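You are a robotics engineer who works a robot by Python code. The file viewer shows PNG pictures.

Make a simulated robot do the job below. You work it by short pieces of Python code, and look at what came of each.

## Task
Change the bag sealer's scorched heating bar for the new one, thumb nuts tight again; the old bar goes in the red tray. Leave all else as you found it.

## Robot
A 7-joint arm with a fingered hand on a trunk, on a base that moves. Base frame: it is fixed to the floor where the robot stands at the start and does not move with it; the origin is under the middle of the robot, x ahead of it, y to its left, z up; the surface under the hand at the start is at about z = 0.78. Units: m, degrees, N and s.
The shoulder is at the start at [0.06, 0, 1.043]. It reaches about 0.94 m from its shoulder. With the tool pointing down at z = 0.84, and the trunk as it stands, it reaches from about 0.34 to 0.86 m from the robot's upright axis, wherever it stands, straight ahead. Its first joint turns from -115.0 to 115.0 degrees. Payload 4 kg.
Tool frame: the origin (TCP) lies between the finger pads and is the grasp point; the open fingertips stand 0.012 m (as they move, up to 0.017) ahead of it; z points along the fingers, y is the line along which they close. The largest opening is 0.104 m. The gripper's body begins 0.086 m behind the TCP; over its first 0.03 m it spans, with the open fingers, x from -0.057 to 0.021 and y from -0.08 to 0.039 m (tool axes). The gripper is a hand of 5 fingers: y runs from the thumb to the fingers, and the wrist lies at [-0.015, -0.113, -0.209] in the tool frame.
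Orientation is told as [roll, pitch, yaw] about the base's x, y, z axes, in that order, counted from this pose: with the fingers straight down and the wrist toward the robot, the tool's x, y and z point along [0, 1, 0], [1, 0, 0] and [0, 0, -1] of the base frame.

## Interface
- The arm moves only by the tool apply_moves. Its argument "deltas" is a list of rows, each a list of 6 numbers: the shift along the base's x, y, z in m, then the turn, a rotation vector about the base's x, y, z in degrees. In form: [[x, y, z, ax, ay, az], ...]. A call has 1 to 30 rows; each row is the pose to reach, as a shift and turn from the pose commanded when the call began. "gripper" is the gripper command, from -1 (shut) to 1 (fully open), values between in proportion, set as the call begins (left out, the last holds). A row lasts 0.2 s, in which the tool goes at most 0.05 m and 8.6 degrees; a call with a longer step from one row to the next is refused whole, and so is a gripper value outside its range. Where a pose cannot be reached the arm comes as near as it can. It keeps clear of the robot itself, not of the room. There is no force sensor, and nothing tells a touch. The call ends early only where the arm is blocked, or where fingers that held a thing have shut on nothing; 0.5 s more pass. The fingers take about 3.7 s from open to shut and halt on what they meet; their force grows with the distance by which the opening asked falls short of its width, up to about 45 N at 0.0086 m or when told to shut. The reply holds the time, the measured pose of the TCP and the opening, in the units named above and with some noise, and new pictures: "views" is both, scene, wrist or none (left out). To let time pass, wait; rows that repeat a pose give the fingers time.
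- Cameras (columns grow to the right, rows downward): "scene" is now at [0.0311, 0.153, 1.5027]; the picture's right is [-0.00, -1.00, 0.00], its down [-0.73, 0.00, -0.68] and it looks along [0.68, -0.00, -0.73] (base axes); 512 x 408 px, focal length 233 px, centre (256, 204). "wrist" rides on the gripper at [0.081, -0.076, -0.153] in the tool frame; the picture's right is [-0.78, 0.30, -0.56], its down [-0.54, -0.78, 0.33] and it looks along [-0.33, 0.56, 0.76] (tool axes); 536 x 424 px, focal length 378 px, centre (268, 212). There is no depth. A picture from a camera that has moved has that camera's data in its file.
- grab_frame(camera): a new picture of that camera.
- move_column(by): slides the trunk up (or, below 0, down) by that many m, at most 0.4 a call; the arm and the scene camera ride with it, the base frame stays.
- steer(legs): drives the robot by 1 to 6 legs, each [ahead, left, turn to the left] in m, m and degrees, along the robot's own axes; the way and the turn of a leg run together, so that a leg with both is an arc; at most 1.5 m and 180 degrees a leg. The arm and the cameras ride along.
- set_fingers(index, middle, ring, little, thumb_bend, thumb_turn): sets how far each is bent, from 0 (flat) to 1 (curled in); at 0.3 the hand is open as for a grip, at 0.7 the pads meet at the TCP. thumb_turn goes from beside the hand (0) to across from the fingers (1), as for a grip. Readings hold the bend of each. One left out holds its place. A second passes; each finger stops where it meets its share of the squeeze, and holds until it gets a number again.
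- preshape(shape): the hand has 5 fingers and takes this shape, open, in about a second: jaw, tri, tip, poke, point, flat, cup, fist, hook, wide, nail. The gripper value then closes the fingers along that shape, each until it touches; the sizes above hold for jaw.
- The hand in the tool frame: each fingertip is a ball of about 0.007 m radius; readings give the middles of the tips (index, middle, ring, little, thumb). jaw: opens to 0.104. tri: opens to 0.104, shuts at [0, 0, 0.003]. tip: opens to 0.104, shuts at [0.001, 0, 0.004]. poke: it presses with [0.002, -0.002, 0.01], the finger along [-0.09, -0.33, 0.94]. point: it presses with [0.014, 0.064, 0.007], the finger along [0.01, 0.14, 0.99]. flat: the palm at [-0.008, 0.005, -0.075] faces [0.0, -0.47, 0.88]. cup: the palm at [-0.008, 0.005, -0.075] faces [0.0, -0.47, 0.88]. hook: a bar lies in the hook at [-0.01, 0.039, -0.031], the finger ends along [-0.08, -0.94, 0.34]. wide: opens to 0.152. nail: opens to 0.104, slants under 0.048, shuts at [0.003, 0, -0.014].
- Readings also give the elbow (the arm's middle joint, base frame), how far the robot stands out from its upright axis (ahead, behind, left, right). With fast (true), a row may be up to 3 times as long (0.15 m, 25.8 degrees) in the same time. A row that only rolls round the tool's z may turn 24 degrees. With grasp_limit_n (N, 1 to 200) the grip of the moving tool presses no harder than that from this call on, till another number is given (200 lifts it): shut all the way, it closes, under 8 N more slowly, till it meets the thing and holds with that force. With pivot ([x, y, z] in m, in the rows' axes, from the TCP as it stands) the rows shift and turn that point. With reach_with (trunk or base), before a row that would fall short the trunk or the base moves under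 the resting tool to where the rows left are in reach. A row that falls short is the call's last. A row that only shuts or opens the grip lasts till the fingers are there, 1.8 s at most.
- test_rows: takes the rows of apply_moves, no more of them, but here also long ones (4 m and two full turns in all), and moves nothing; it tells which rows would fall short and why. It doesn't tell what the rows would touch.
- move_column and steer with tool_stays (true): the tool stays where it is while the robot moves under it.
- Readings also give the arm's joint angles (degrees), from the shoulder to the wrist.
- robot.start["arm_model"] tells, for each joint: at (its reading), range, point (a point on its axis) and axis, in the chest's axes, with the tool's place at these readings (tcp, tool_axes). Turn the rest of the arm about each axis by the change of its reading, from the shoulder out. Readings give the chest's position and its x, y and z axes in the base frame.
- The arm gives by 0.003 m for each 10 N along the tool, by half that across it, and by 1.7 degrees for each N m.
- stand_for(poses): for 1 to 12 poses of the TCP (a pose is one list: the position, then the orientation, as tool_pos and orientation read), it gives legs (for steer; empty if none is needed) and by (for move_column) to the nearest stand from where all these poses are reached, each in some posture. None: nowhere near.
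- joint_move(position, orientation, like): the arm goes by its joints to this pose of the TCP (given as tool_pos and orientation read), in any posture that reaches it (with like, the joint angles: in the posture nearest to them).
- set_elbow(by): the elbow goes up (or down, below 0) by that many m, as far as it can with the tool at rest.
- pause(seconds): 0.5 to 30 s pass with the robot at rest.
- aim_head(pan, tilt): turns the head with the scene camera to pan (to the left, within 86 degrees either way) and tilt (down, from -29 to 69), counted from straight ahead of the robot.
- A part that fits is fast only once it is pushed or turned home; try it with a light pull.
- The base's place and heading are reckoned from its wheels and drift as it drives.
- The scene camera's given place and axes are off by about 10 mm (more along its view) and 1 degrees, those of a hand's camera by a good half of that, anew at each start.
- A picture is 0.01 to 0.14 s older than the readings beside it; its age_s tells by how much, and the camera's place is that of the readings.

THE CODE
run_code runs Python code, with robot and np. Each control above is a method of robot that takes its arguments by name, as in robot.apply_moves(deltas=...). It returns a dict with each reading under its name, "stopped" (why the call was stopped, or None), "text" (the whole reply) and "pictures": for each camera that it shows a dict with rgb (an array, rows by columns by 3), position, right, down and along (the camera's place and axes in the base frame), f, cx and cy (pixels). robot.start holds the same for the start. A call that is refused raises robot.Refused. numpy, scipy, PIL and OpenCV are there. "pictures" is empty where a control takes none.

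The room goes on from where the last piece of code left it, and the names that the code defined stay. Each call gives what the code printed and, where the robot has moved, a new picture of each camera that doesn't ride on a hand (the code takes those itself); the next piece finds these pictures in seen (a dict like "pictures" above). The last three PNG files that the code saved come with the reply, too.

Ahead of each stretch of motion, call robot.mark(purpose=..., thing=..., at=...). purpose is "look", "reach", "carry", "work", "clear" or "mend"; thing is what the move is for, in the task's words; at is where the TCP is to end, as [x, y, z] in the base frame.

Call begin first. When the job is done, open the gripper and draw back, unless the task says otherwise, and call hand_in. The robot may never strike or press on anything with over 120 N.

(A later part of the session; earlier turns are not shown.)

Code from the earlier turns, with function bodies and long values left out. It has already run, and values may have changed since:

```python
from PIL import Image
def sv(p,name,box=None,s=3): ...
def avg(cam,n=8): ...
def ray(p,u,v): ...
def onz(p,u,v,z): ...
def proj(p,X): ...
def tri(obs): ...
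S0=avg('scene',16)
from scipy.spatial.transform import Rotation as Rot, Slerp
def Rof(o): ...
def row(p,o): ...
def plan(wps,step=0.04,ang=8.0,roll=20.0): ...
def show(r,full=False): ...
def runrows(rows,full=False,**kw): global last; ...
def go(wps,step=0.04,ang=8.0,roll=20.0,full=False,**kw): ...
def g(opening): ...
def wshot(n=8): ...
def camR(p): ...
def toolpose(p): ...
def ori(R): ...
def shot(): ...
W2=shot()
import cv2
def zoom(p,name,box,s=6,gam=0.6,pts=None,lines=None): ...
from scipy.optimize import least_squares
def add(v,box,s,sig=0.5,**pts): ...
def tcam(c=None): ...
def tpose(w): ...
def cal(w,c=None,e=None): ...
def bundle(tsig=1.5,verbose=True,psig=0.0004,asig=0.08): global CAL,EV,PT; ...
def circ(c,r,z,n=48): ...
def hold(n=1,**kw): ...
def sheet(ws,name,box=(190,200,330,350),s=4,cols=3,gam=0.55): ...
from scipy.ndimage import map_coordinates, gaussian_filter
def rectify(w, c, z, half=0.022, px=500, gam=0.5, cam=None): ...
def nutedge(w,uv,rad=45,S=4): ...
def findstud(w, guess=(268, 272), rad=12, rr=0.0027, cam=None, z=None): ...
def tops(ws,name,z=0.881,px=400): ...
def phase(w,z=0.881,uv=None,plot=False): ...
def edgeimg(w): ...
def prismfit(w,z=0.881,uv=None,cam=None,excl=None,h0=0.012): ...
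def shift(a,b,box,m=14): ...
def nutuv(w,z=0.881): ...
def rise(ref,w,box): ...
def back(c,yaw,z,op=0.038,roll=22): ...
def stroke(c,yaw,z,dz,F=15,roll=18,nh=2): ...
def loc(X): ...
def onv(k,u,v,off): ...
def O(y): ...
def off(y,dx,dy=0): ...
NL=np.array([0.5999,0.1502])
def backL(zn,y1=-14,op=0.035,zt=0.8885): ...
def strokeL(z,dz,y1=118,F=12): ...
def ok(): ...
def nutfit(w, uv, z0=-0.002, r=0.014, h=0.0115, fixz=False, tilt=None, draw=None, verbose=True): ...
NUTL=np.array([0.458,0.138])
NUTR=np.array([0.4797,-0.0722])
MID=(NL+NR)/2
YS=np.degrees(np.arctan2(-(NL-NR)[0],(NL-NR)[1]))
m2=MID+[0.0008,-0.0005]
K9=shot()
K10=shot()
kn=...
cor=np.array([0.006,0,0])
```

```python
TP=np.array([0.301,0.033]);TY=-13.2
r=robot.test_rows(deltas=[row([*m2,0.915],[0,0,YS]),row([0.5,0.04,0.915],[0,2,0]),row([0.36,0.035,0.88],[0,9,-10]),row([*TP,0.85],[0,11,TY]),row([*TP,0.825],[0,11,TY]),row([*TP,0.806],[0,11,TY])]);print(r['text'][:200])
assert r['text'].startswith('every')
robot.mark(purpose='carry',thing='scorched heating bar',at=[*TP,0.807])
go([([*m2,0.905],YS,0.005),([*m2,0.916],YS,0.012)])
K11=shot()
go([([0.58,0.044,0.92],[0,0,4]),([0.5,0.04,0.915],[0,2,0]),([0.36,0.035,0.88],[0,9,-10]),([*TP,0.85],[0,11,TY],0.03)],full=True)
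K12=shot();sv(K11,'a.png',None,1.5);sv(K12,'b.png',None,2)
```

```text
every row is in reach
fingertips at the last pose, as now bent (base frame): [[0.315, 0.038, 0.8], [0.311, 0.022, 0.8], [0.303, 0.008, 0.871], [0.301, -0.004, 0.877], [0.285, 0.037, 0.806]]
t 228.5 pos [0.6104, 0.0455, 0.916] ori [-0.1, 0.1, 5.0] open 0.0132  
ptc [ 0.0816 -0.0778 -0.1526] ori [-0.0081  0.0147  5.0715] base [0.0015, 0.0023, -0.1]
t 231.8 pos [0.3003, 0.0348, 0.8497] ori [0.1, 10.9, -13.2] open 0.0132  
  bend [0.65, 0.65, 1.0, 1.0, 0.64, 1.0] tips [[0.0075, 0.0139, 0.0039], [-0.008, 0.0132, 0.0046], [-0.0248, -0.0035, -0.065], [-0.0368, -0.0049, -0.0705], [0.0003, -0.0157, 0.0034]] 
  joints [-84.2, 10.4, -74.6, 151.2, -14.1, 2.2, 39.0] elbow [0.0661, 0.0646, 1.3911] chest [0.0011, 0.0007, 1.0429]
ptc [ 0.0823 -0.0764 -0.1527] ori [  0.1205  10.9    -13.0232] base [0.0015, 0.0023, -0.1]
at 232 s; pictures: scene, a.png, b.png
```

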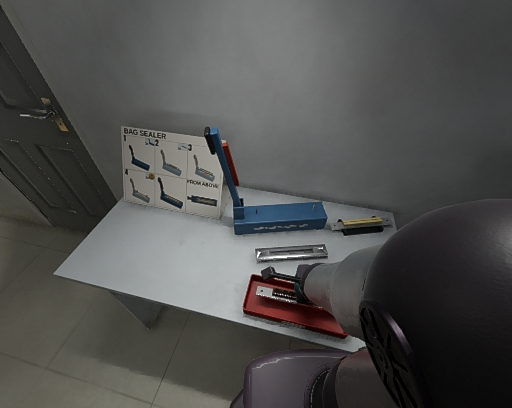

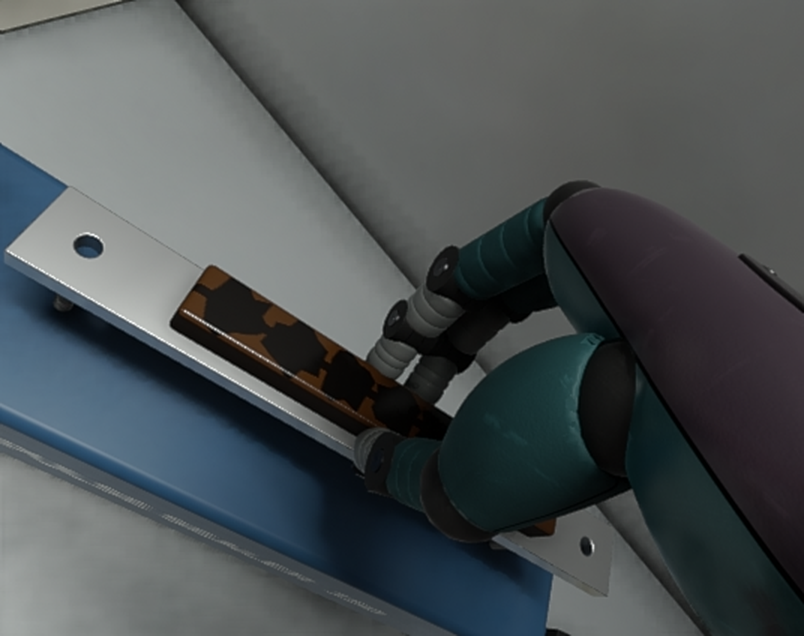

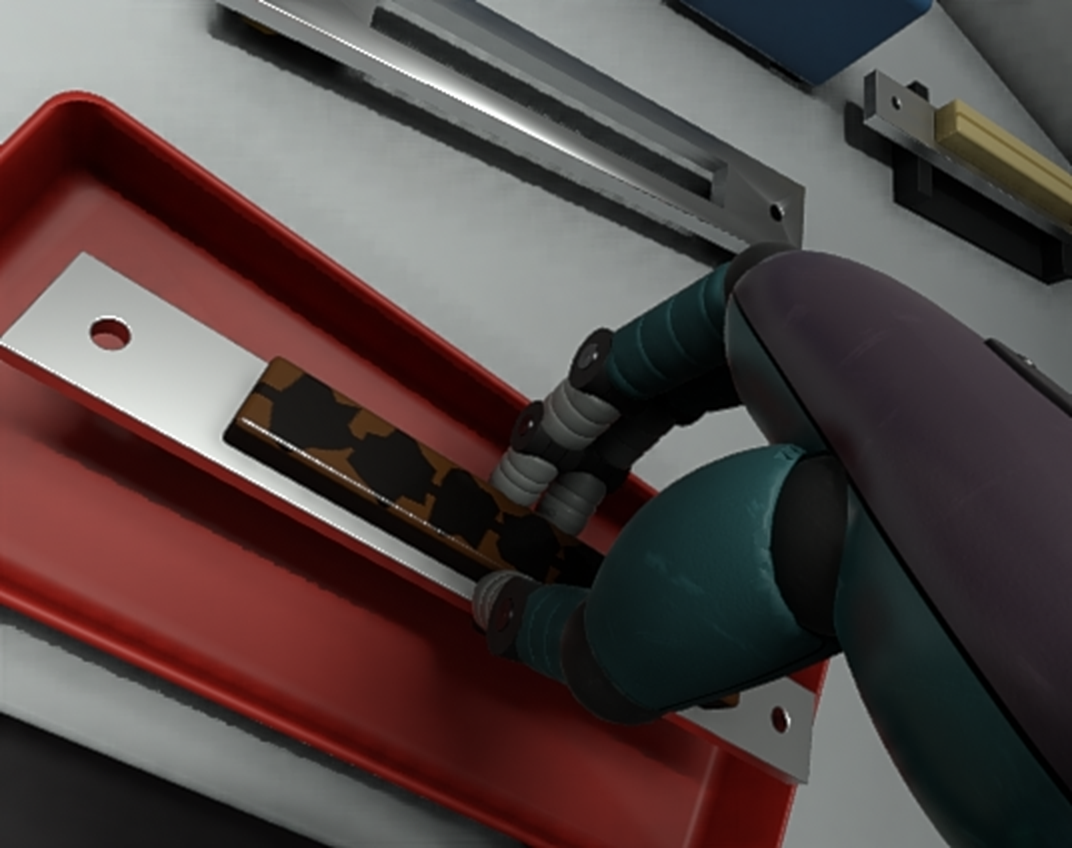

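```python
k=cal(K12);a=np.radians(TY);ex=np.array([np.cos(a),np.sin(a)]);ey=np.array([-np.sin(a),np.cos(a)])
for nm,(u,v,z) in dict(backrim1=(200,172,.81),backrim2=(500,378,.81),leftrim=(20,122,.81),rightrim=(790,800,.81),frontrim=(250,720,.81),floorBL=(75,170,.783),floorR=(700,800,.783)).items():
    X=onz(k,u/2,v/2,z)[:2]-TP;print(nm,round(X@ex,4),round(X@ey,4))
go([([*TP,0.82],[0,11,TY],0.015),([*TP,0.8065],[0,11,TY],0.005)],full=True)
K13=shot();sv(K13,'b.png',None,2)
```

```text
backrim1 0.0503 0.1173
backrim2 0.0515 0.0169
leftrim 0.0335 0.1538
rightrim -0.0178 -0.1469
frontrim -0.0636 0.0333
floorBL 0.0419 0.1464
floorR -0.029 -0.1334
t 233.1 pos [0.3002, 0.0326, 0.807] ori [0.1, 10.7, -13.1] open 0.0139  
  bend [0.66, 0.66, 1.0, 1.0, 0.64, 1.0] tips [[0.0076, 0.0135, 0.0026], [-0.0081, 0.0129, 0.0035], [-0.0248, -0.0035, -0.065], [-0.0368, -0.0049, -0.0705], [0.0003, -0.0157, 0.0034]] 
  joints [-52.1, 22.9, -42.3, 151.9, -13.9, -13.4, 42.7] elbow [0.1448, 0.1114, 1.3686] chest [0.0007, 0.0008, 1.0431]
ptc [ 0.0829 -0.0768 -0.1516] ori [  0.1322  10.6793 -13.0745] base [0.0015, 0.0023, -0.1]
at 233 s; pictures: scene, b.png
```

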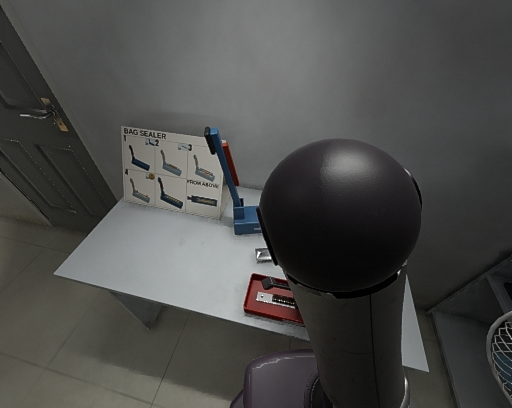

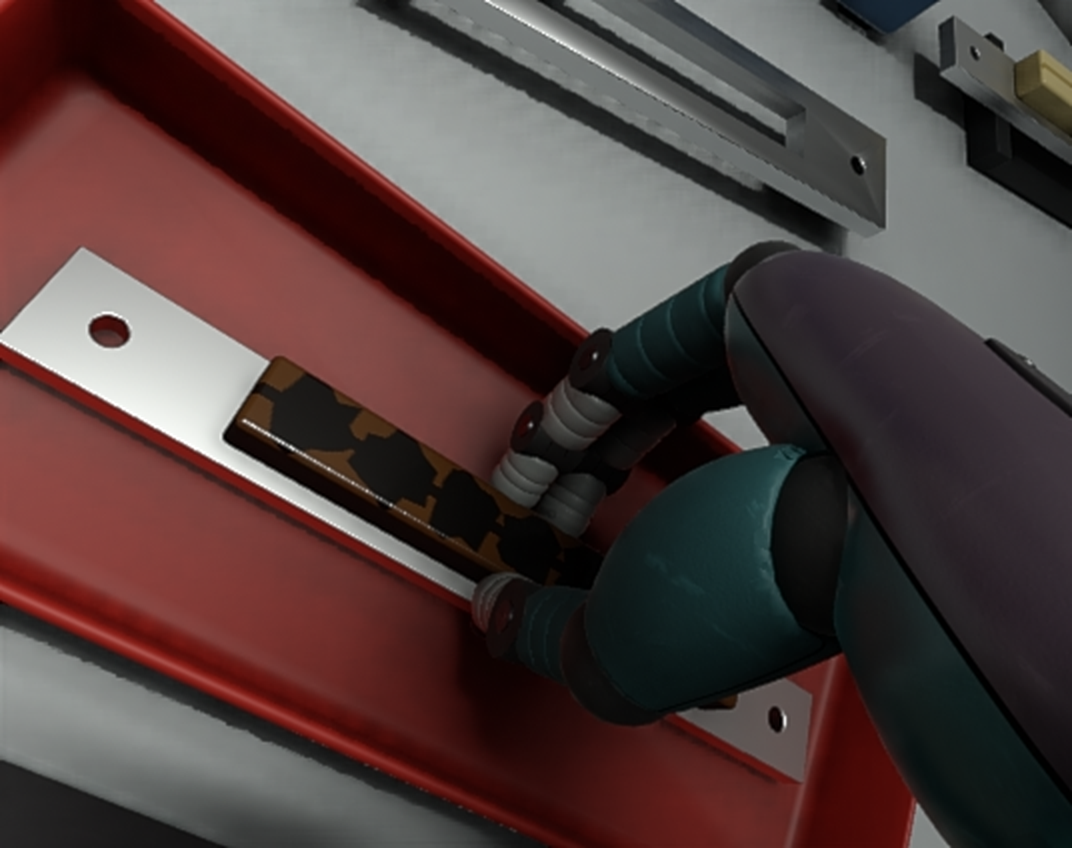

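```python
h2=onz(cal(W2,e=EV['W2']),304,96.5,PT['h1'][2]);print(PT['h1'],h2,np.linalg.norm(h2-PT['h1']))
d=(PT['h1']-h2);d/=np.linalg.norm(d);NB=(PT['h1']-0.105*d)[:2];NY=np.degrees(np.arctan2(-d[0],d[1]));print(NB,NY)
robot.mark(purpose='clear',thing='scorched heating bar',at=[*TP,0.85])
hold(1,gripper=g(0.032))
K14=shot()
robot.mark(purpose='reach',thing='new heating bar',at=[*NB,0.817])
go([([TP[0]+0.002,TP[1],0.845],[0,11,TY],0.02),([0.35,0.0,0.885],[0,8,-9]),([0.50,-0.19,0.885],[0,0,4]),([0.575,-0.24,0.865],NY),([*NB,0.843],NY,0.02)],full=True)
N1=shot();sv(K14,'a.png',None,1.5);sv(N1,'b.png',None,2)
```

```text
[ 0.5826 -0.1428  0.8051] [ 0.6078 -0.3514  0.8051] 0.21008340294229141
[ 0.5952 -0.2471] 6.89285692539451
t 234.5 pos [0.3014, 0.0328, 0.806] ori [0.0, 10.8, -13.1] open 0.0342  
ptc [ 0.0812 -0.0781 -0.1524] ori [ -0.0199  10.7421 -13.0295] base [0.0015, 0.0023, -0.1]
t 239.7 pos [0.5948, -0.2462, 0.8443] ori [0.2, 0.3, 6.8] open 0.0348  
  bend [0.58, 0.57, 0.95, 0.96, 0.57, 1.0] tips [[0.0089, 0.0227, 0.0043], [-0.0088, 0.0238, 0.0036], [-0.025, -0.0072, -0.0557], [-0.0372, -0.0091, -0.0614], [0.0004, -0.0237, 0.0025]] 
  joints [20.5, 46.4, -18.4, 87.4, 70.2, 36.7, -92.0] elbow [0.2961, -0.0901, 1.2815] chest [0.0015, -0.0001, 1.0428]
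ptc [ 0.0799 -0.0769 -0.1527] ori [0.227  0.1233 6.7827] base [0.0015, 0.0023, -0.1]
at 240 s; pictures: scene, a.png, b.png
```

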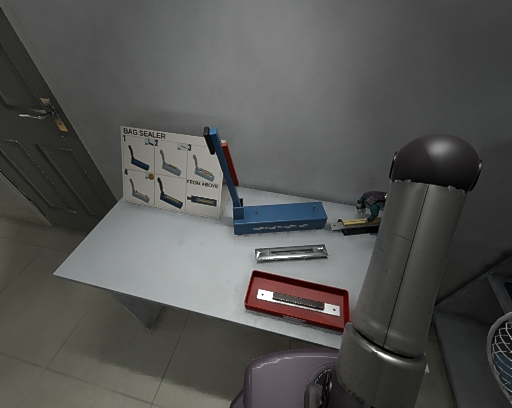

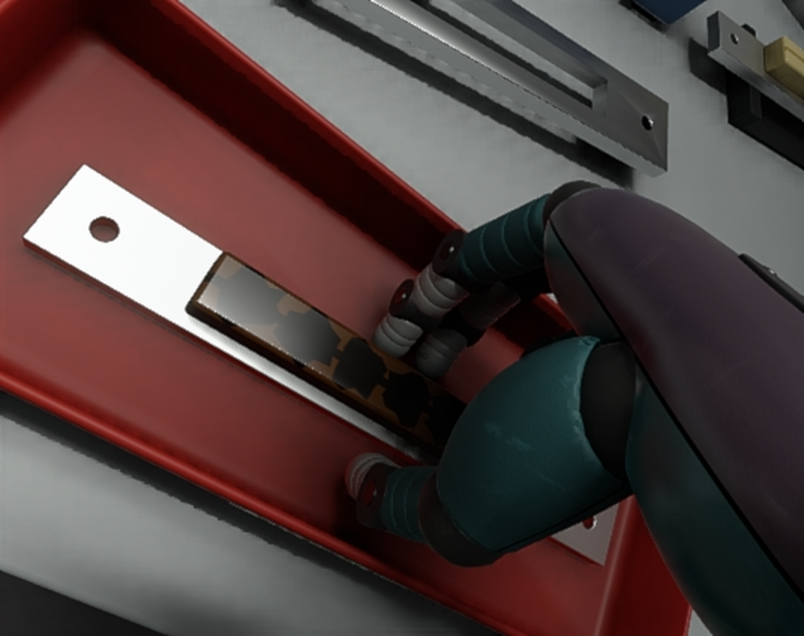

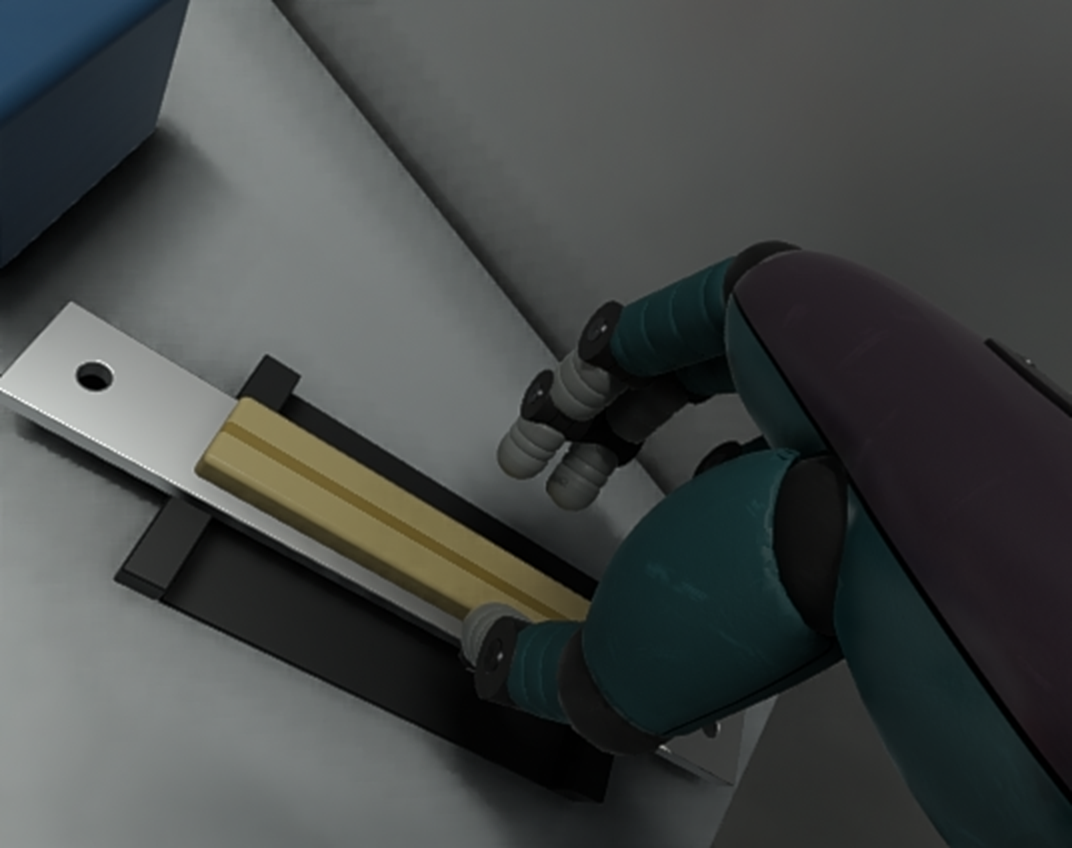

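```python
def pair(w,name,bl=(20,110,100,200),br=(350,325,430,415),s=8,gam=0.6,ptsl=None,lines=None):
    a=zoom(w,None,bl,s,gam,ptsl,lines);b=zoom(w,None,br,s,gam,ptsl,lines);S=Image.new('RGB',(a.width+b.width,max(a.height,b.height)));S.paste(a,(0,0));S.paste(b,(a.width,0));S.save(name)
pair(N1,'a.png',bl=(0,140,80,230),br=(320,325,400,415))
pair(K9,'b.png',bl=(0,110,80,200))
pair(K11,'c.png',bl=(0,120,80,210))
k=cal(N1)
for z in (0.803,0.805,0.807):
    a,b=onz(k,94.5/2,376/2,z),onz(k,712/2,727/2,z);print(z,a,b,np.linalg.norm(a-b),(a+b)/2,np.degrees(np.arctan2(b[0]-a[0],a[1]-b[1])))
print(tpose(N1)[0])
```

```text
0.803 [ 0.5811 -0.1442  0.803 ] [ 0.6063 -0.3543  0.803 ] 0.21166772935918451 [ 0.5937 -0.2492  0.803 ] 6.832046816738707
0.805 [ 0.5803 -0.1445  0.805 ] [ 0.6052 -0.3525  0.805 ] 0.20947160560648323 [ 0.5928 -0.2485  0.805 ] 6.832046816738708
0.807 [ 0.5795 -0.1449  0.807 ] [ 0.6042 -0.3507  0.807 ] 0.20727548185378186 [ 0.5919 -0.2478  0.807 ] 6.83204681673871
[ 0.594  -0.2474  0.8444]
at 240 s; pictures: a.png, b.png, c.png
```

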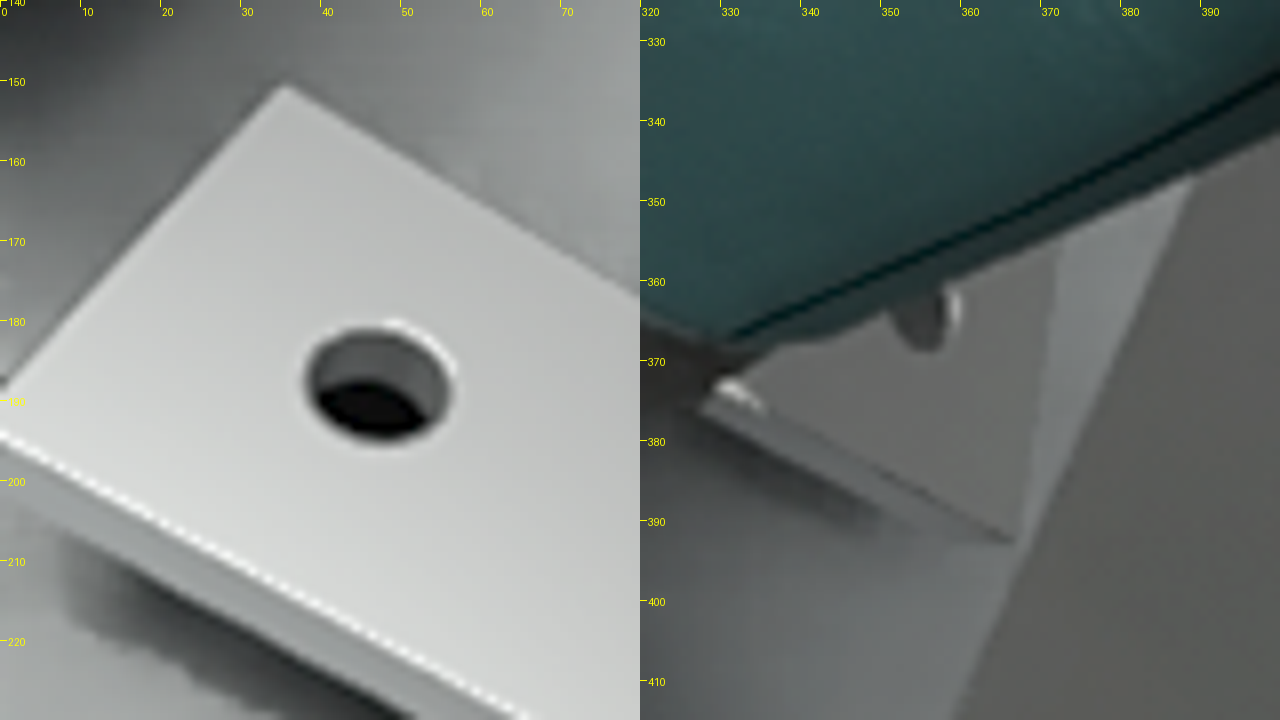

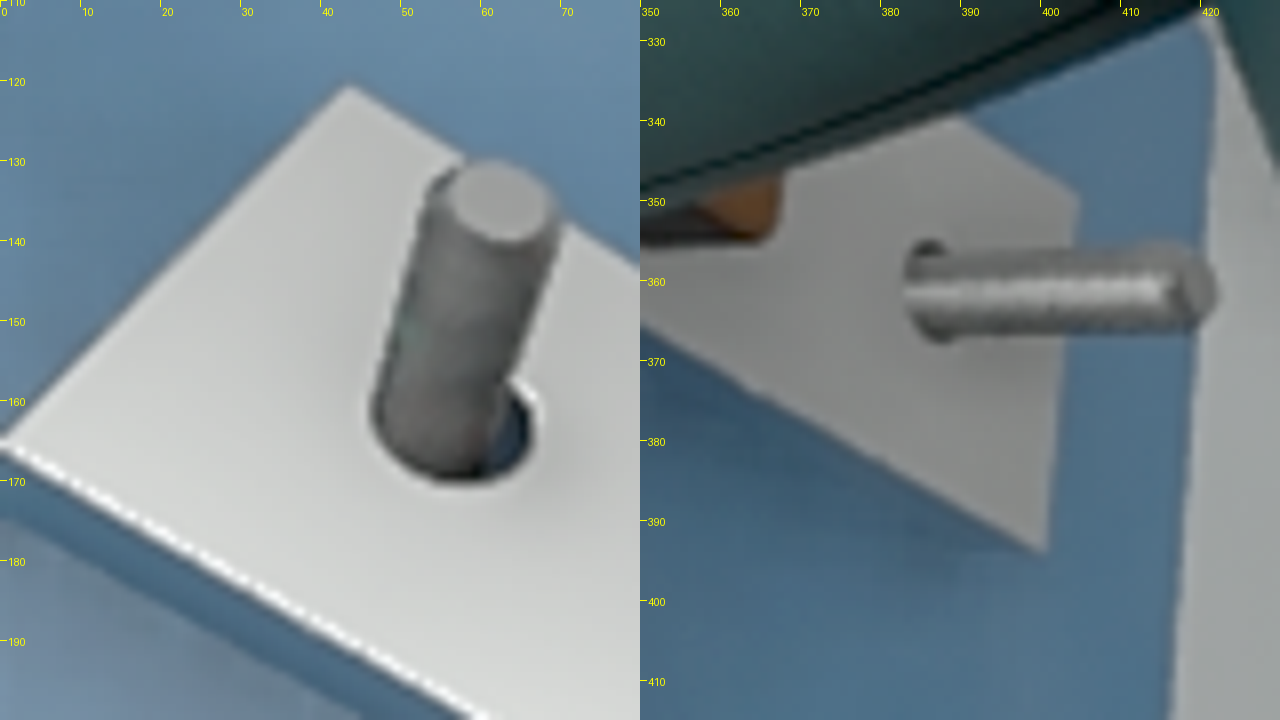

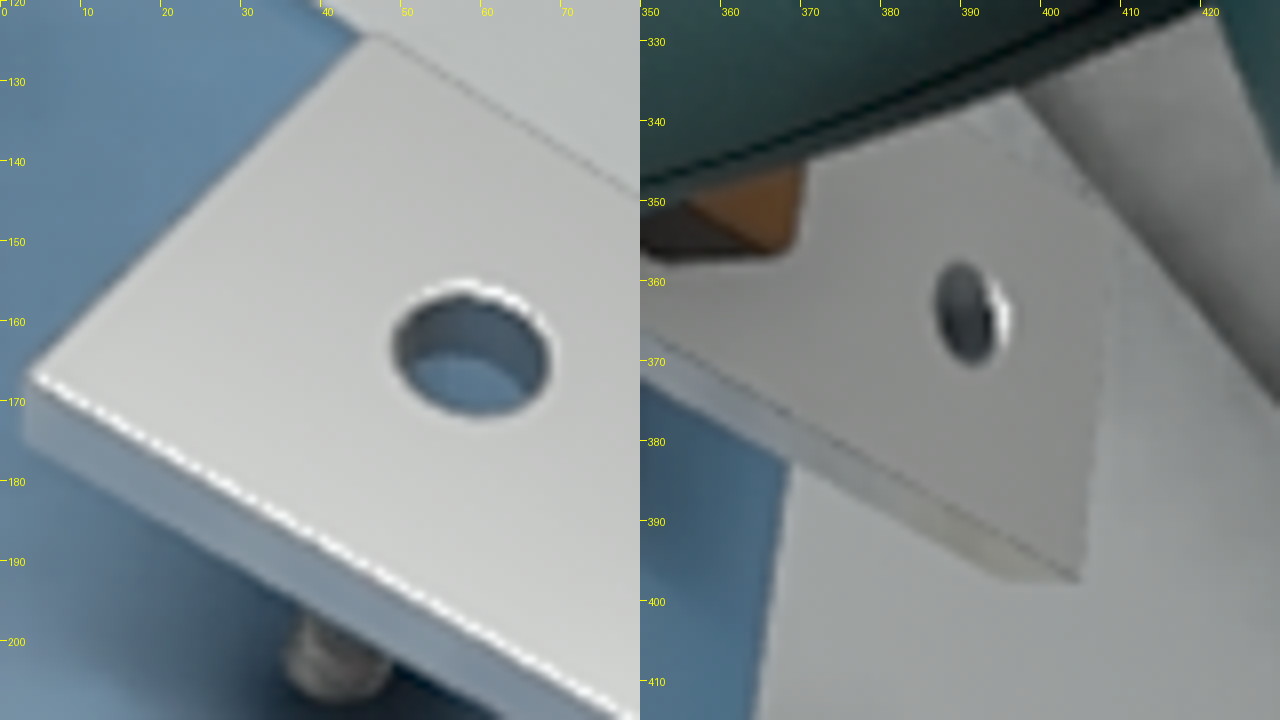

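```python
kt=tcam()
def barpose(uvl,uvr,L=0.21):
    z=0.012
    for i in range(20):
        a,b=onz(kt,*uvl,z),onz(kt,*uvr,z);z=kt['position'][2]+(z-kt['position'][2])*L/np.linalg.norm(a-b)
    return (a+b)/2,np.degrees(np.arctan2(b[1]-a[1],a[0]-b[0]))
print('old seated',barpose((453/8,110+420/8),(350+297/8,325+291/8)))
print('old studs',barpose((498/8,110+201/8),(350+554/8,325+288/8)))
cN,yN=barpose((379/8,140+385/8),(320+285/8,325+305/8));print('new',cN,yN)
```

```text
old seated (array([-0.0015, -0.0002,  0.0139]), np.float64(-0.09438907928734773))
old studs (array([-0.0007, -0.0009, -0.0095]), np.float64(-0.21285303078310733))
new [-0.0015 -0.001   0.04  ] 0.17543320760256237
at 240 s; pictures: none, as the robot has not moved
```

```python
nb=NB+off(NY,-0.0008,-0.0005)
robot.mark(purpose='reach',thing='new heating bar',at=[*nb,0.817])
go([([*nb,0.817],NY,0.008)])
hold(1,gripper=-1,grasp_limit_n=20,full=True)
N2=shot()
robot.mark(purpose='carry',thing='new heating bar',at=[*m2,0.8715])
go([([*nb,0.83],NY,0.006),([*nb,0.86],NY,0.015)],full=True)
N3=shot()
pair(N2,'a.png',bl=(0,120,80,210));pair(N3,'b.png',bl=(0,120,80,210));sv(N3,'c.png',None,1.5)
```

```text
t 241.0 pos [0.5934, -0.2485, 0.8182] ori [0.2, 0.3, 6.8] open 0.0348  
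t 242.8 pos [0.5933, -0.248, 0.818] ori [0.2, 0.3, 6.9] open 0.0148  
  bend [0.65, 0.65, 0.99, 1.0, 0.63, 1.0] tips [[0.008, 0.0139, 0.0042], [-0.0095, 0.0145, 0.0036], [-0.0248, -0.0078, -0.0624], [-0.0358, -0.007, -0.0673], [-0.0008, -0.0151, 0.0019]] 
  joints [22.3, 48.9, -15.8, 87.8, 73.3, 34.5, -96.6] elbow [0.3072, -0.0986, 1.2729] chest [0.0016, -0.0001, 1.0428]
ptc [ 0.0832 -0.0745 -0.1513] ori [0.2402 0.1639 6.8605] base [0.0015, 0.0023, -0.1]
t 244.4 pos [0.5947, -0.2439, 0.8623] ori [0.2, 0.3, 6.8] open 0.0143  
  bend [0.65, 0.65, 1.0, 1.0, 0.64, 1.0] tips [[0.008, 0.0139, 0.0042], [-0.0095, 0.0145, 0.0036], [-0.0255, -0.0051, -0.0648], [-0.0364, -0.0055, -0.0708], [0.0005, -0.0149, 0.0031]] 
  joints [19.3, 44.4, -19.9, 87.8, 68.5, 37.9, -89.6] elbow [0.2927, -0.0819, 1.2944] chest [0.0017, -0.0001, 1.0428]
ptc [ 0.0812 -0.0767 -0.1513] ori [0.2328 0.1054 6.9266] base [0.0015, 0.0023, -0.1]
at 244 s; pictures: scene, a.png, b.png, c.png
```

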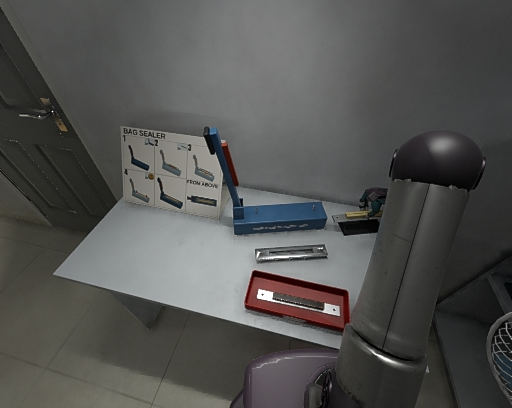

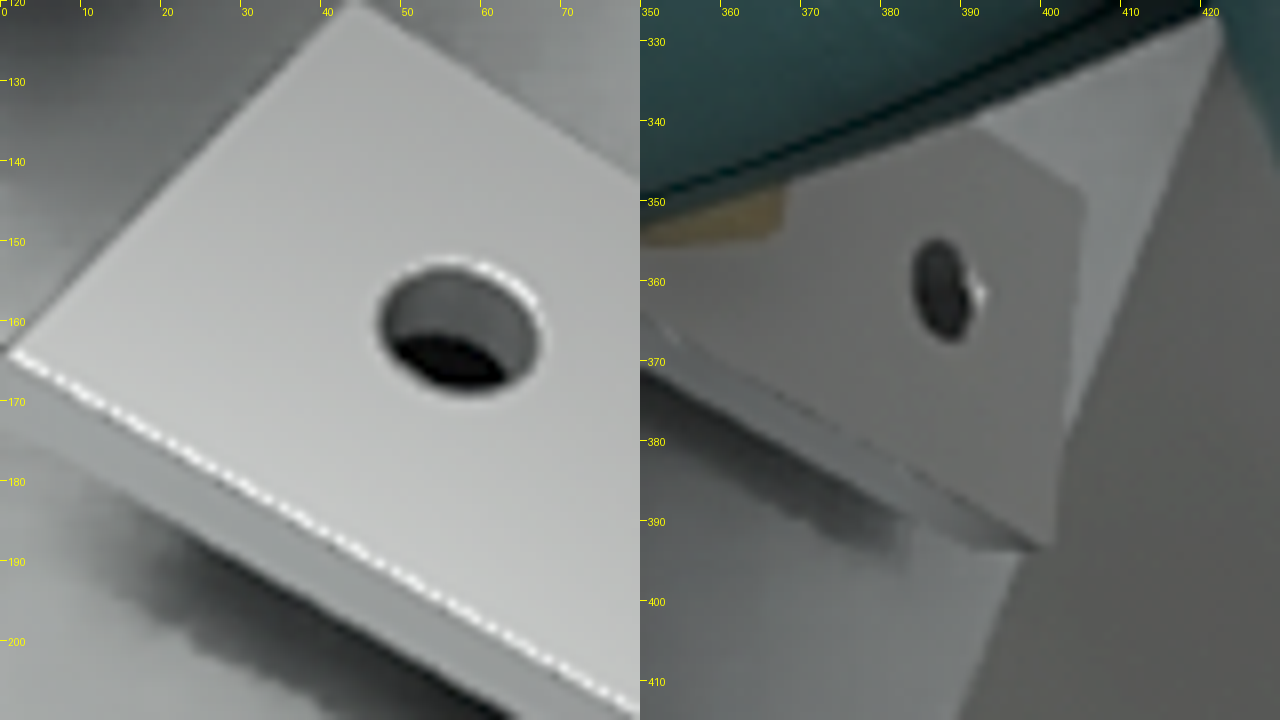

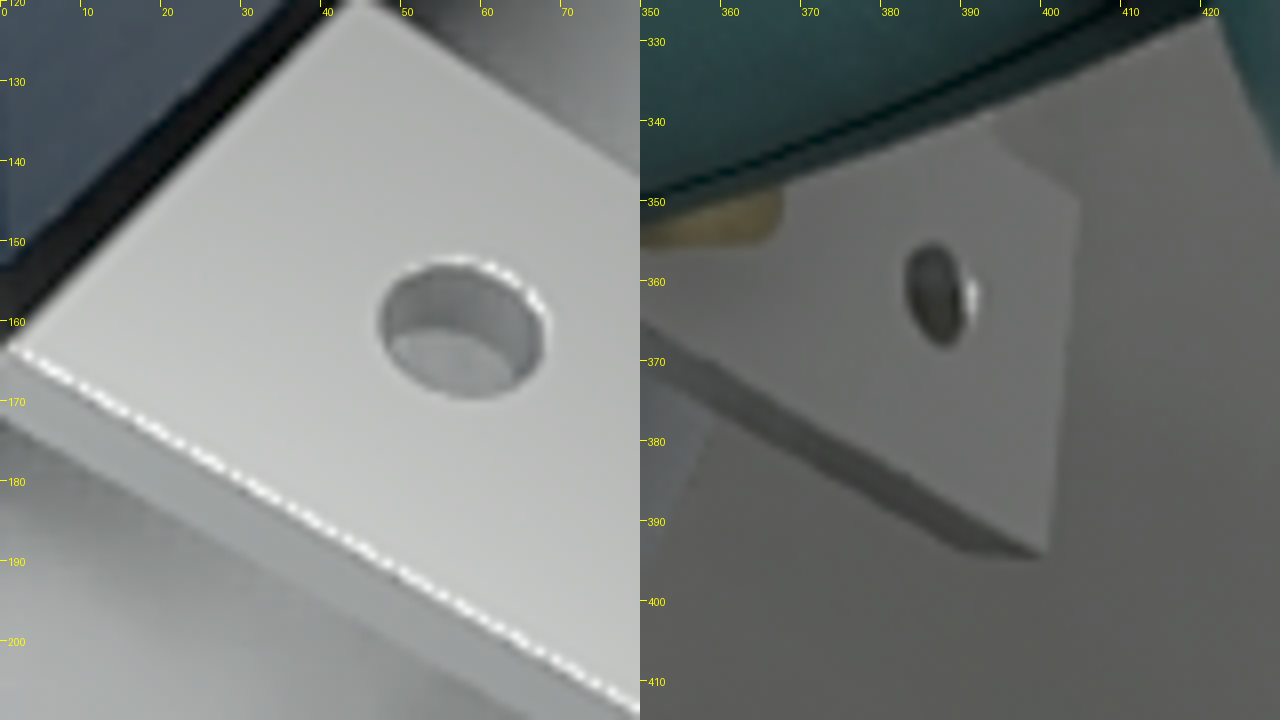

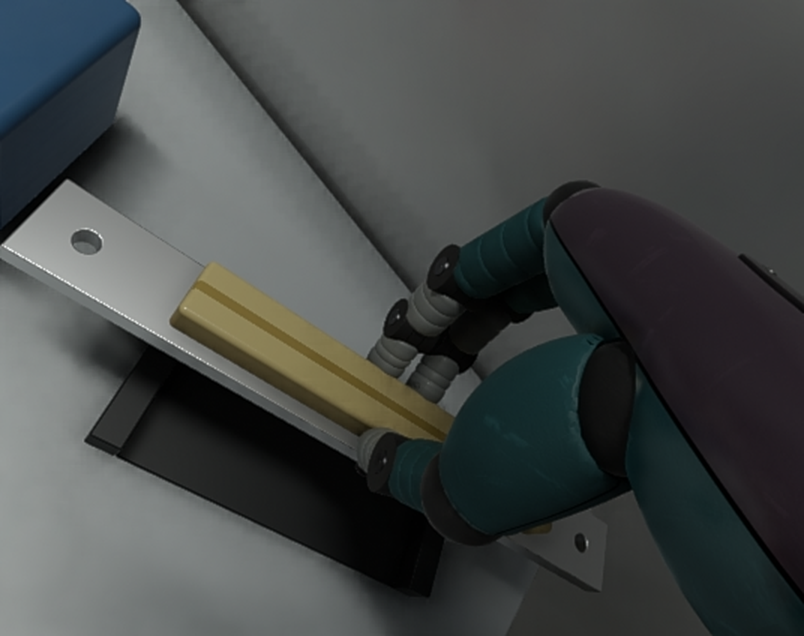

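```python
print('new in hand',barpose((463/8,120+330/8),(350+299/8,325+296/8)))
go([([*nb,0.905],NY,0.025),([0.598,-0.22,0.928],NY,0.03),([0.608,0.02,0.928],YS,0.04),([*m2,0.92],YS,0.015),([*m2,0.9075],YS,0.007)],full=True)
N4=shot()
pair(N4,'a.png',bl=(0,120,80,210));sv(N4,'b.png',None,2)
def topview(w,z,c=MID,hx=0.07,hy=0.19,res=0.0003,k=None):
    k=k or cal(w); X,Y=np.meshgrid(c[0]+np.arange(hx,-hx,-res),c[1]+np.arange(hy,-hy,-res),indexing='ij')
    uv=proj(k,np.c_[X.ravel(),Y.ravel(),np.full(X.size,z)]).reshape(*X.shape,2)-0.5
    return cv2.remap(w['rgb'],uv[...,0].astype(np.float32),uv[...,1].astype(np.float32),cv2.INTER_CUBIC)
for w in (K9,K10,K11,N4): t,R=tpose(w);print(t,ori(R),w['tp'],w['cp'])
```

```text
new in hand (array([-0.0016, -0.    ,  0.0138]), np.float64(-0.38582838870430614))
t 248.6 pos [0.6078, 0.0452, 0.909] ori [0.1, 0.4, 5.3] open 0.0144  
  bend [0.65, 0.65, 1.0, 1.0, 0.63, 1.0] tips [[0.008, 0.0139, 0.0042], [-0.0095, 0.0145, 0.0036], [-0.0255, -0.0051, -0.0648], [-0.0364, -0.0055, -0.0708], [-0.0031, -0.015, 0.0019]] 
  joints [-23.6, 32.1, -27.3, 101.5, 52.8, 18.3, -46.9] elbow [0.2295, 0.0738, 1.3404] chest [0.0022, 0.0006, 1.0432]
ptc [ 0.0818 -0.0763 -0.1512] ori [0.109  0.2518 5.2508] base [0.0015, 0.0023, -0.1]
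[0.6096 0.0455 0.8715] [-0.046  -0.0015  5.1156] [0.6108 0.0453 0.8718] [0.6099 0.0448 0.8715]
[0.6097 0.0463 0.8862] [-0.1387 -0.007   5.1341] [0.6099 0.0461 0.8865] [0.6099 0.0448 0.8865]
[0.6085 0.0459 0.916 ] [-0.0081  0.0147  5.0715] [0.6104 0.0455 0.916 ] [0.6099 0.0448 0.916 ]
[0.6074 0.0459 0.9076] [0.109  0.2518 5.2508] [0.6078 0.0452 0.909 ] [0.6099 0.0448 0.9075]
at 249 s; pictures: scene, a.png, b.png
```

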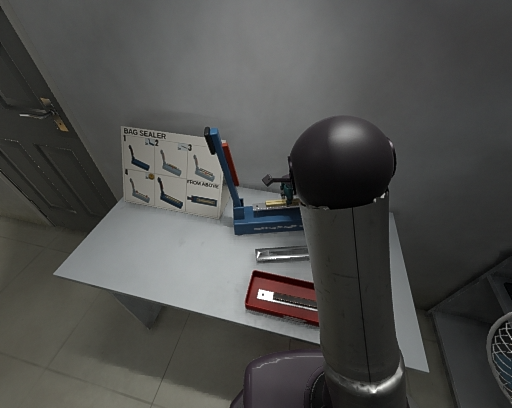

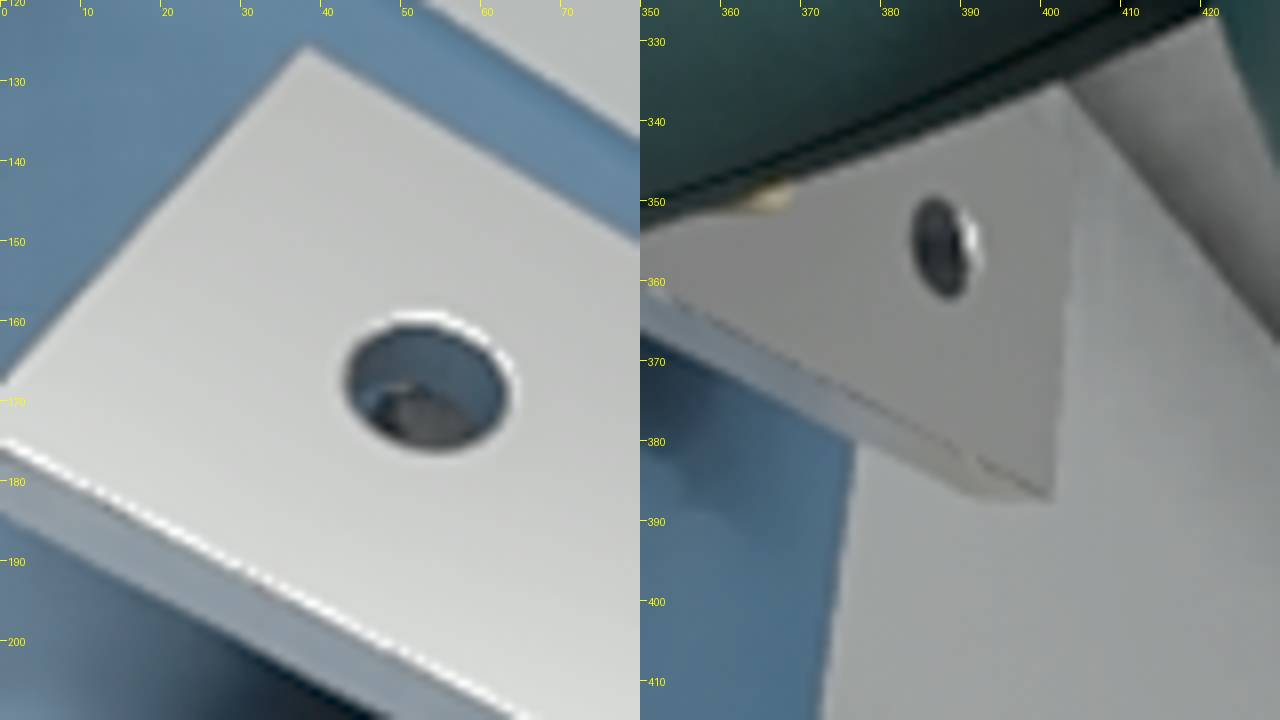

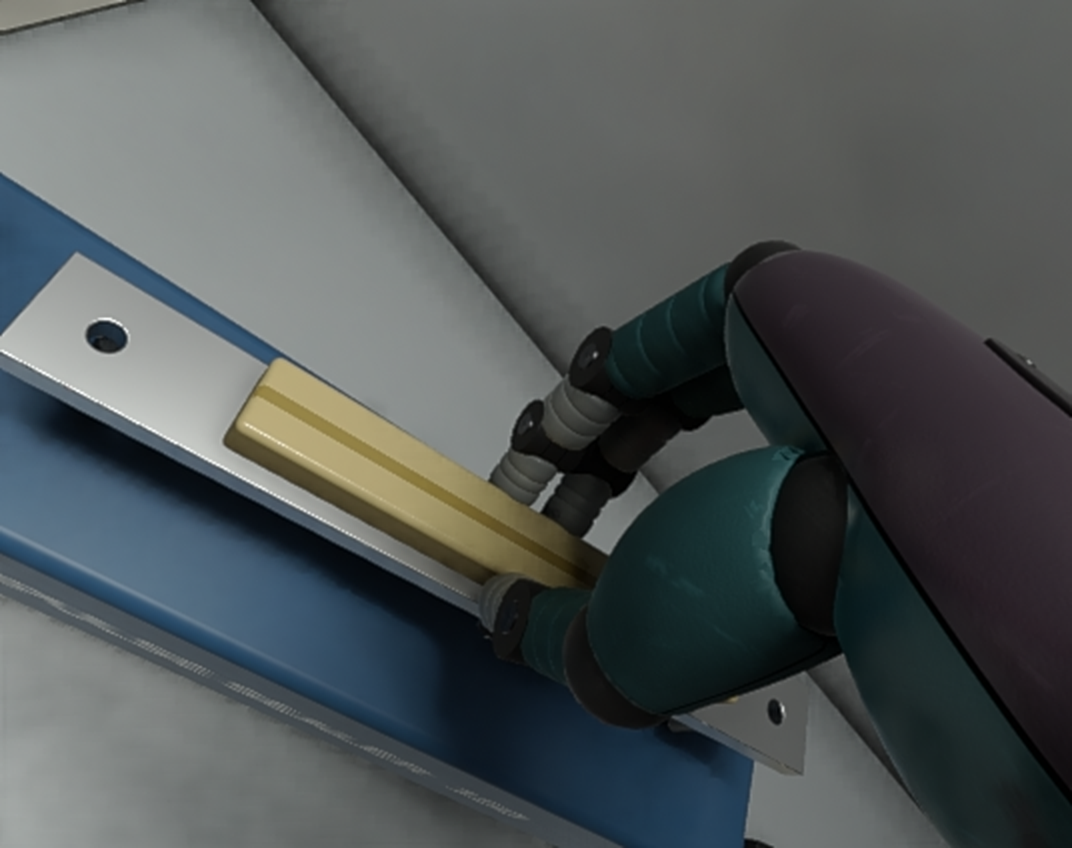

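```python
def edgepts(w,p0,p1,n=25,hw=5):
    a=w['rgb'].astype(float)[...,0];p0=np.array(p0,float);p1=np.array(p1,float);d=p1-p0;nn=np.array([d[1],-d[0]])/np.linalg.norm(d);s=np.arange(-hw,hw,.1);out=[]
    for t in np.linspace(0,1,n):
        q=p0+t*d+s[:,None]*nn;v=map_coordinates(a,[q[:,1]-.5,q[:,0]-.5],order=3);gr=np.abs(np.gradient(v));i=gr.argmax();sl=slice(max(0,i-10),i+11)
        out.append((q[sl]*gr[sl,None]**2).sum(0)/(gr[sl]**2).sum())
    return np.array(out)
def lvl(w):
    # camera in a levelled frame with origin at the TCP, axes of the base
    t,R=tpose(w);k=cal(w);k=dict(k);k['position']=k['position']-t;return k
def sealer_from_studs(w,ul,ur):
    k=lvl(w);z=0.
    for i in range(30):
        a,b=onz(k,*ul,z),onz(k,*ur,z);z=k['position'][2]+(z-k['position'][2])*0.21/np.linalg.norm(a-b)
    u=(a-b)/0.21;return (a+b)/2,u,np.array([u[1],-u[0],0])
c,u,v=sealer_from_studs(K9,(498/8,110+201/8),(350+554/8,325+288/8));print('K9',c,np.degrees(np.arctan2(v[1],v[0])))
DZ=-0.0325
def edges(w,c,u,v,vb=0.045,ur=-0.152,ub=(0.08,0.14),vr=(-0.036,-0.012),hw=6):
    k=lvl(w);P=lambda a,b: proj(k,c+a*u+b*v+[0,0,DZ])
    B=np.array([onz(k,*q,c[2]+DZ) for q in edgepts(w,P(ub[0],vb),P(ub[1],vb),hw=hw)])-c
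    Rr=np.array([onz(k,*q,c[2]+DZ) for q in edgepts(w,P(ur,vr[0]),P(ur,vr[1]),hw=hw)])-c
    fb=np.polyfit(B@u,B@v,1);return dict(back=np.median(B@v),slope=np.degrees(fb[0]),right=np.median(Rr@u),sb=np.std(B@v-np.polyval(fb,B@u)),sr=np.std(Rr@u))
k=lvl(K9);print([( (onz(k,*q,c[2]+DZ)-c)@u,(onz(k,*q,c[2]+DZ)-c)@v) for q in ((1,45),(150,144),(417,400))])
print(edges(K9,c,u,v))
```

```text
K9 [-0.0008 -0.0008  0.0096] 4.9283851216885255
[(np.float64(0.15457506763470946), np.float64(0.0406137842924739)), (np.float64(0.07778457200177927), np.float64(0.04168825508944687)), (np.float64(-0.14757352523638556), np.float64(-0.0073460137383630905))]
code58:6: RuntimeWarning: invalid value encountered in divide
  out.append((q[sl]*gr[sl,None]**2).sum(0)/(gr[sl]**2).sum())
{'back': np.float64(0.04149802881627715), 'slope': np.float64(0.4209141776839809), 'right': np.float64(nan), 'sb': np.float64(5.498858112242693e-05), 'sr': np.float64(nan)}
at 249 s; pictures: none, as the robot has not moved
```

```python
E9=edges(K9,c,u,v,vb=0.0415,ur=-0.1475,vr=(-0.015,0.01));print(E9)
c10,u10,v10=sealer_from_studs(K10,(117/2,305/2),(797/2,725.5/2));print('K10',c10,np.degrees(np.arctan2(v10[1],v10[0])),edges(K10,c10,u10,v10,vb=0.0415,ur=-0.1475,vr=(-0.02,0.01)))
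for w in (K11,N4):
    cc=c+K9['cp']-w['cp'];print(edges(w,cc,u,v,vb=0.0415,ur=-0.1475,vr=(-0.03,-0.005),ub=(0.115,0.135) if w is K11 else (0.08,0.135)))
# bar model from N2 (level on its rest)
k=lvl(N2);cb,ub_,vb_=sealer_from_studs(N2,(459/8,120+329/8),(350+307/8,325+291/8));print(cb)
MOD={}
for nm,q in dict(BL=(355/8,120-5/8),FR=(350+413/8,325+550/8),BR=(350+450/8,325+192/8),FL=(6/8,120+351/8),F2=(80,120+712/8)).items():
    X=onz(k,*q,cb[2])-cb;MOD[nm]=np.array([X@ub_,X@vb_,0]);print(nm,MOD[nm])
MOD['hL']=np.array([.105,0,0]);MOD['hR']=np.array([-.105,0,0])
def pnp(w,obs,M,z0=-0.014,tiltsig=3.):
    k=lvl(w)
    def T(x,P): return x[:3]+Rot.from_euler('xyz',x[3:],degrees=True).apply([P[1],P[0],P[2]])
    s=least_squares(lambda x:np.concatenate([(proj(k,T(x,M[n]))-q)/0.3 for n,q in obs.items()]+[x[3:5]/tiltsig]),[0,0,z0,0,0,5.],x_scale=[.001]*3+[1]*3)
    print('pose',np.round(s.x[:3]*1e3,2),np.round(s.x[3:],2),'rms',round(np.sqrt(np.mean(s.fun**2))*.3,2),'sd',np.round(np.sqrt(np.diag(np.linalg.inv(s.jac.T@s.jac)))*[1e3,1e3,1e3,1,1,1],2))
    return s.x,T(s.x,M['hL']),T(s.x,M['hR'])
x,hl,hr=pnp(N4,dict(hL=(429/8,120+385/8),hR=(350+304/8,325+246/8),BL=(306/8,120+42/8),FR=(350+415/8,325+499/8)),MOD);print(hl,hr)
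zoom(N4,'a.png',(310,340,380,390),12);zoom(N4,'b.png',(30,150,80,190),16)
```

```text
{'back': np.float64(0.041053028441132275), 'slope': np.float64(-0.060644390752850594), 'right': np.float64(-0.14801783203566354), 'sb': np.float64(2.3871204510043888e-05), 'sr': np.float64(0.00013236991168654724)}
K10 [-0.0009 -0.0012 -0.0048] 4.783636880741677 {'back': np.float64(0.041021429092163685), 'slope': np.float64(-0.25692959420702405), 'right': np.float64(-0.14870414006053911), 'sb': np.float64(2.183027974799623e-05), 'sr': np.float64(0.00129868371872079)}
{'back': np.float64(0.04414959998510854), 'slope': np.float64(-3.0981746941054022), 'right': np.float64(nan), 'sb': np.float64(0.000248278311726608), 'sr': np.float64(nan)}
{'back': np.float64(0.04265279875489496), 'slope': np.float64(-0.16646578941561777), 'right': np.float64(nan), 'sb': np.float64(3.182484374766542e-05), 'sr': np.float64(nan)}
[ 0.0002 -0.0013 -0.0133]
BL [0.1195 0.0137 0.    ]
FR [-0.1194 -0.0137  0.    ]
BR [-0.1197  0.014   0.    ]
FL [ 0.1195 -0.0136  0.    ]
F2 [ 0.0866 -0.0135  0.    ]
pose [ -0.19  -2.27 -13.04] [0.81 1.01 7.23] rms 0.12 sd [0.25 0.28 0.51 0.41 1.17 0.2 ]
[-0.0134  0.1019 -0.0115] [ 0.013  -0.1064 -0.0145]
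at 249 s; pictures: a.png, b.png
```

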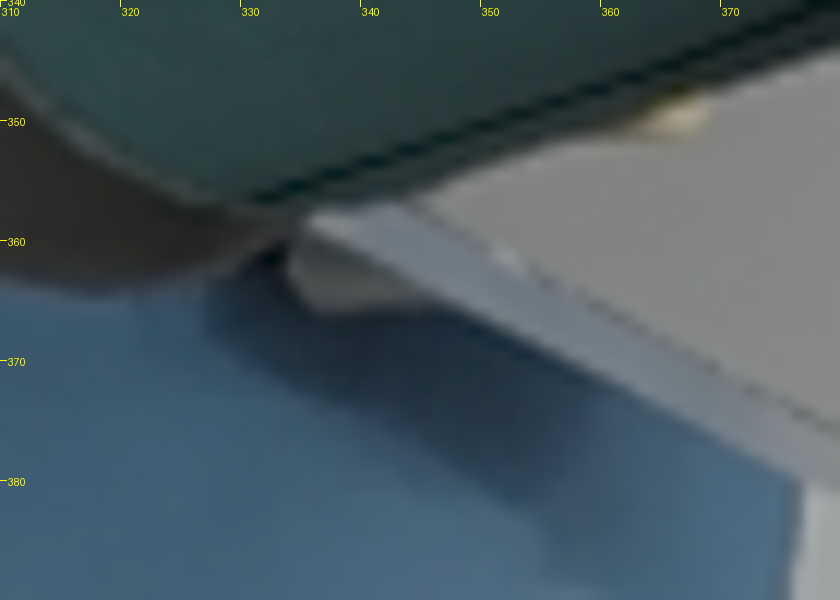

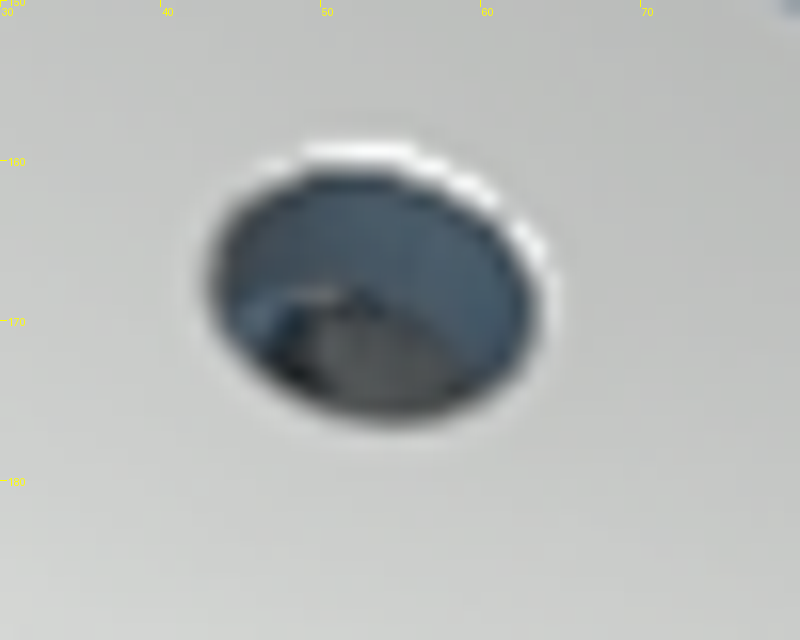

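```python
k=lvl(N4);u9,v9,c9=u.copy(),v.copy(),c.copy()
for dz in (0,-0.001):
    cc=c9+K9['cp']-N4['cp']+[0,0,dz]
    e=edges(N4,cc,u9,v9,vb=0.0425,ur=-0.1475,vr=(-0.005,0.012),ub=(0.08,0.135))
    cs=cc+(e['back']-0.04104)*v9+(e['right']+0.1481)*u9
    print(e,'\n centre',cs,'studL',cs+0.105*u9,'seen',onz(k,54.6,173.6,cs[2]),'studR',cs-0.105*u9,'foot seen',onz(k,337.3,361.8,cs[2]-0.031))
```

```text
{'back': np.float64(0.042649261022991644), 'slope': np.float64(-0.15966876331387947), 'right': np.float64(-0.1473756490611285), 'sb': np.float64(3.324580325822338e-05), 'sr': np.float64(0.0025862545580954493)} 
 centre [ 0.0007  0.0001 -0.0264] studL [-0.0083  0.1047 -0.0264] seen [-0.0087  0.1029 -0.0264] studR [ 0.0097 -0.1045 -0.0264] foot seen [ 0.01   -0.1054 -0.0574]
{'back': np.float64(0.04323040747167348), 'slope': np.float64(-0.15047762931856426), 'right': np.float64(-0.14843071851558556), 'sb': np.float64(3.3614804599490916e-05), 'sr': np.float64(0.0026339171251874975)} 
 centre [ 0.0014 -0.0009 -0.0274] studL [-0.0076  0.1037 -0.0274] seen [-0.0083  0.1031 -0.0274] studR [ 0.0104 -0.1055 -0.0274] foot seen [ 0.0104 -0.1062 -0.0584]
at 249 s; pictures: none, as the robot has not moved
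```

```python
pb=m2+[0.0011,0.0010];ob=[-0.5,0,YS-2.2]
go([([*pb,0.904],ob)],full=True)
N5=shot()
pair(N5,'a.png',bl=(0,120,80,210));zoom(N5,'b.png',(310,340,380,390),12)
cc=c9+K9['cp']-N5['cp']+[0,0,-0.0006]
e=edges(N5,cc,u9,v9,vb=0.0425,ur=-0.1475,vr=(-0.005,0.008),ub=(0.08,0.135));cs=cc+(e['back']-0.04104)*v9+(e['right']+0.1481)*u9;print(e,cs)
```

```text
t 249.3 pos [0.6108, 0.0458, 0.9042] ori [-0.6, -0.1, 2.8] open 0.0149  
  bend [0.65, 0.65, 1.0, 1.0, 0.63, 1.0] tips [[0.008, 0.0139, 0.0042], [-0.0095, 0.0145, 0.0036], [-0.0255, -0.0051, -0.0648], [-0.0364, -0.0055, -0.0708], [-0.0008, -0.0142, 0.002]] 
  joints [-26.3, 33.1, -29.5, 101.6, 52.0, 16.7, -43.0] elbow [0.2323, 0.0852, 1.3382] chest [0.0022, 0.0007, 1.0432]
ptc [ 0.0829 -0.0773 -0.1532] ori [-0.5851 -0.1219  2.7849] base [0.0015, 0.0023, -0.1]
{'back': np.float64(0.041958498484975154), 'slope': np.float64(0.248143041398364), 'right': np.float64(-0.14850995576224776), 'sb': np.float64(0.0004808029831610192), 'sr': np.float64(0.0028305485429155285)} [-0.001  -0.0021 -0.0235]
at 249 s; pictures: scene, a.png, b.png
```

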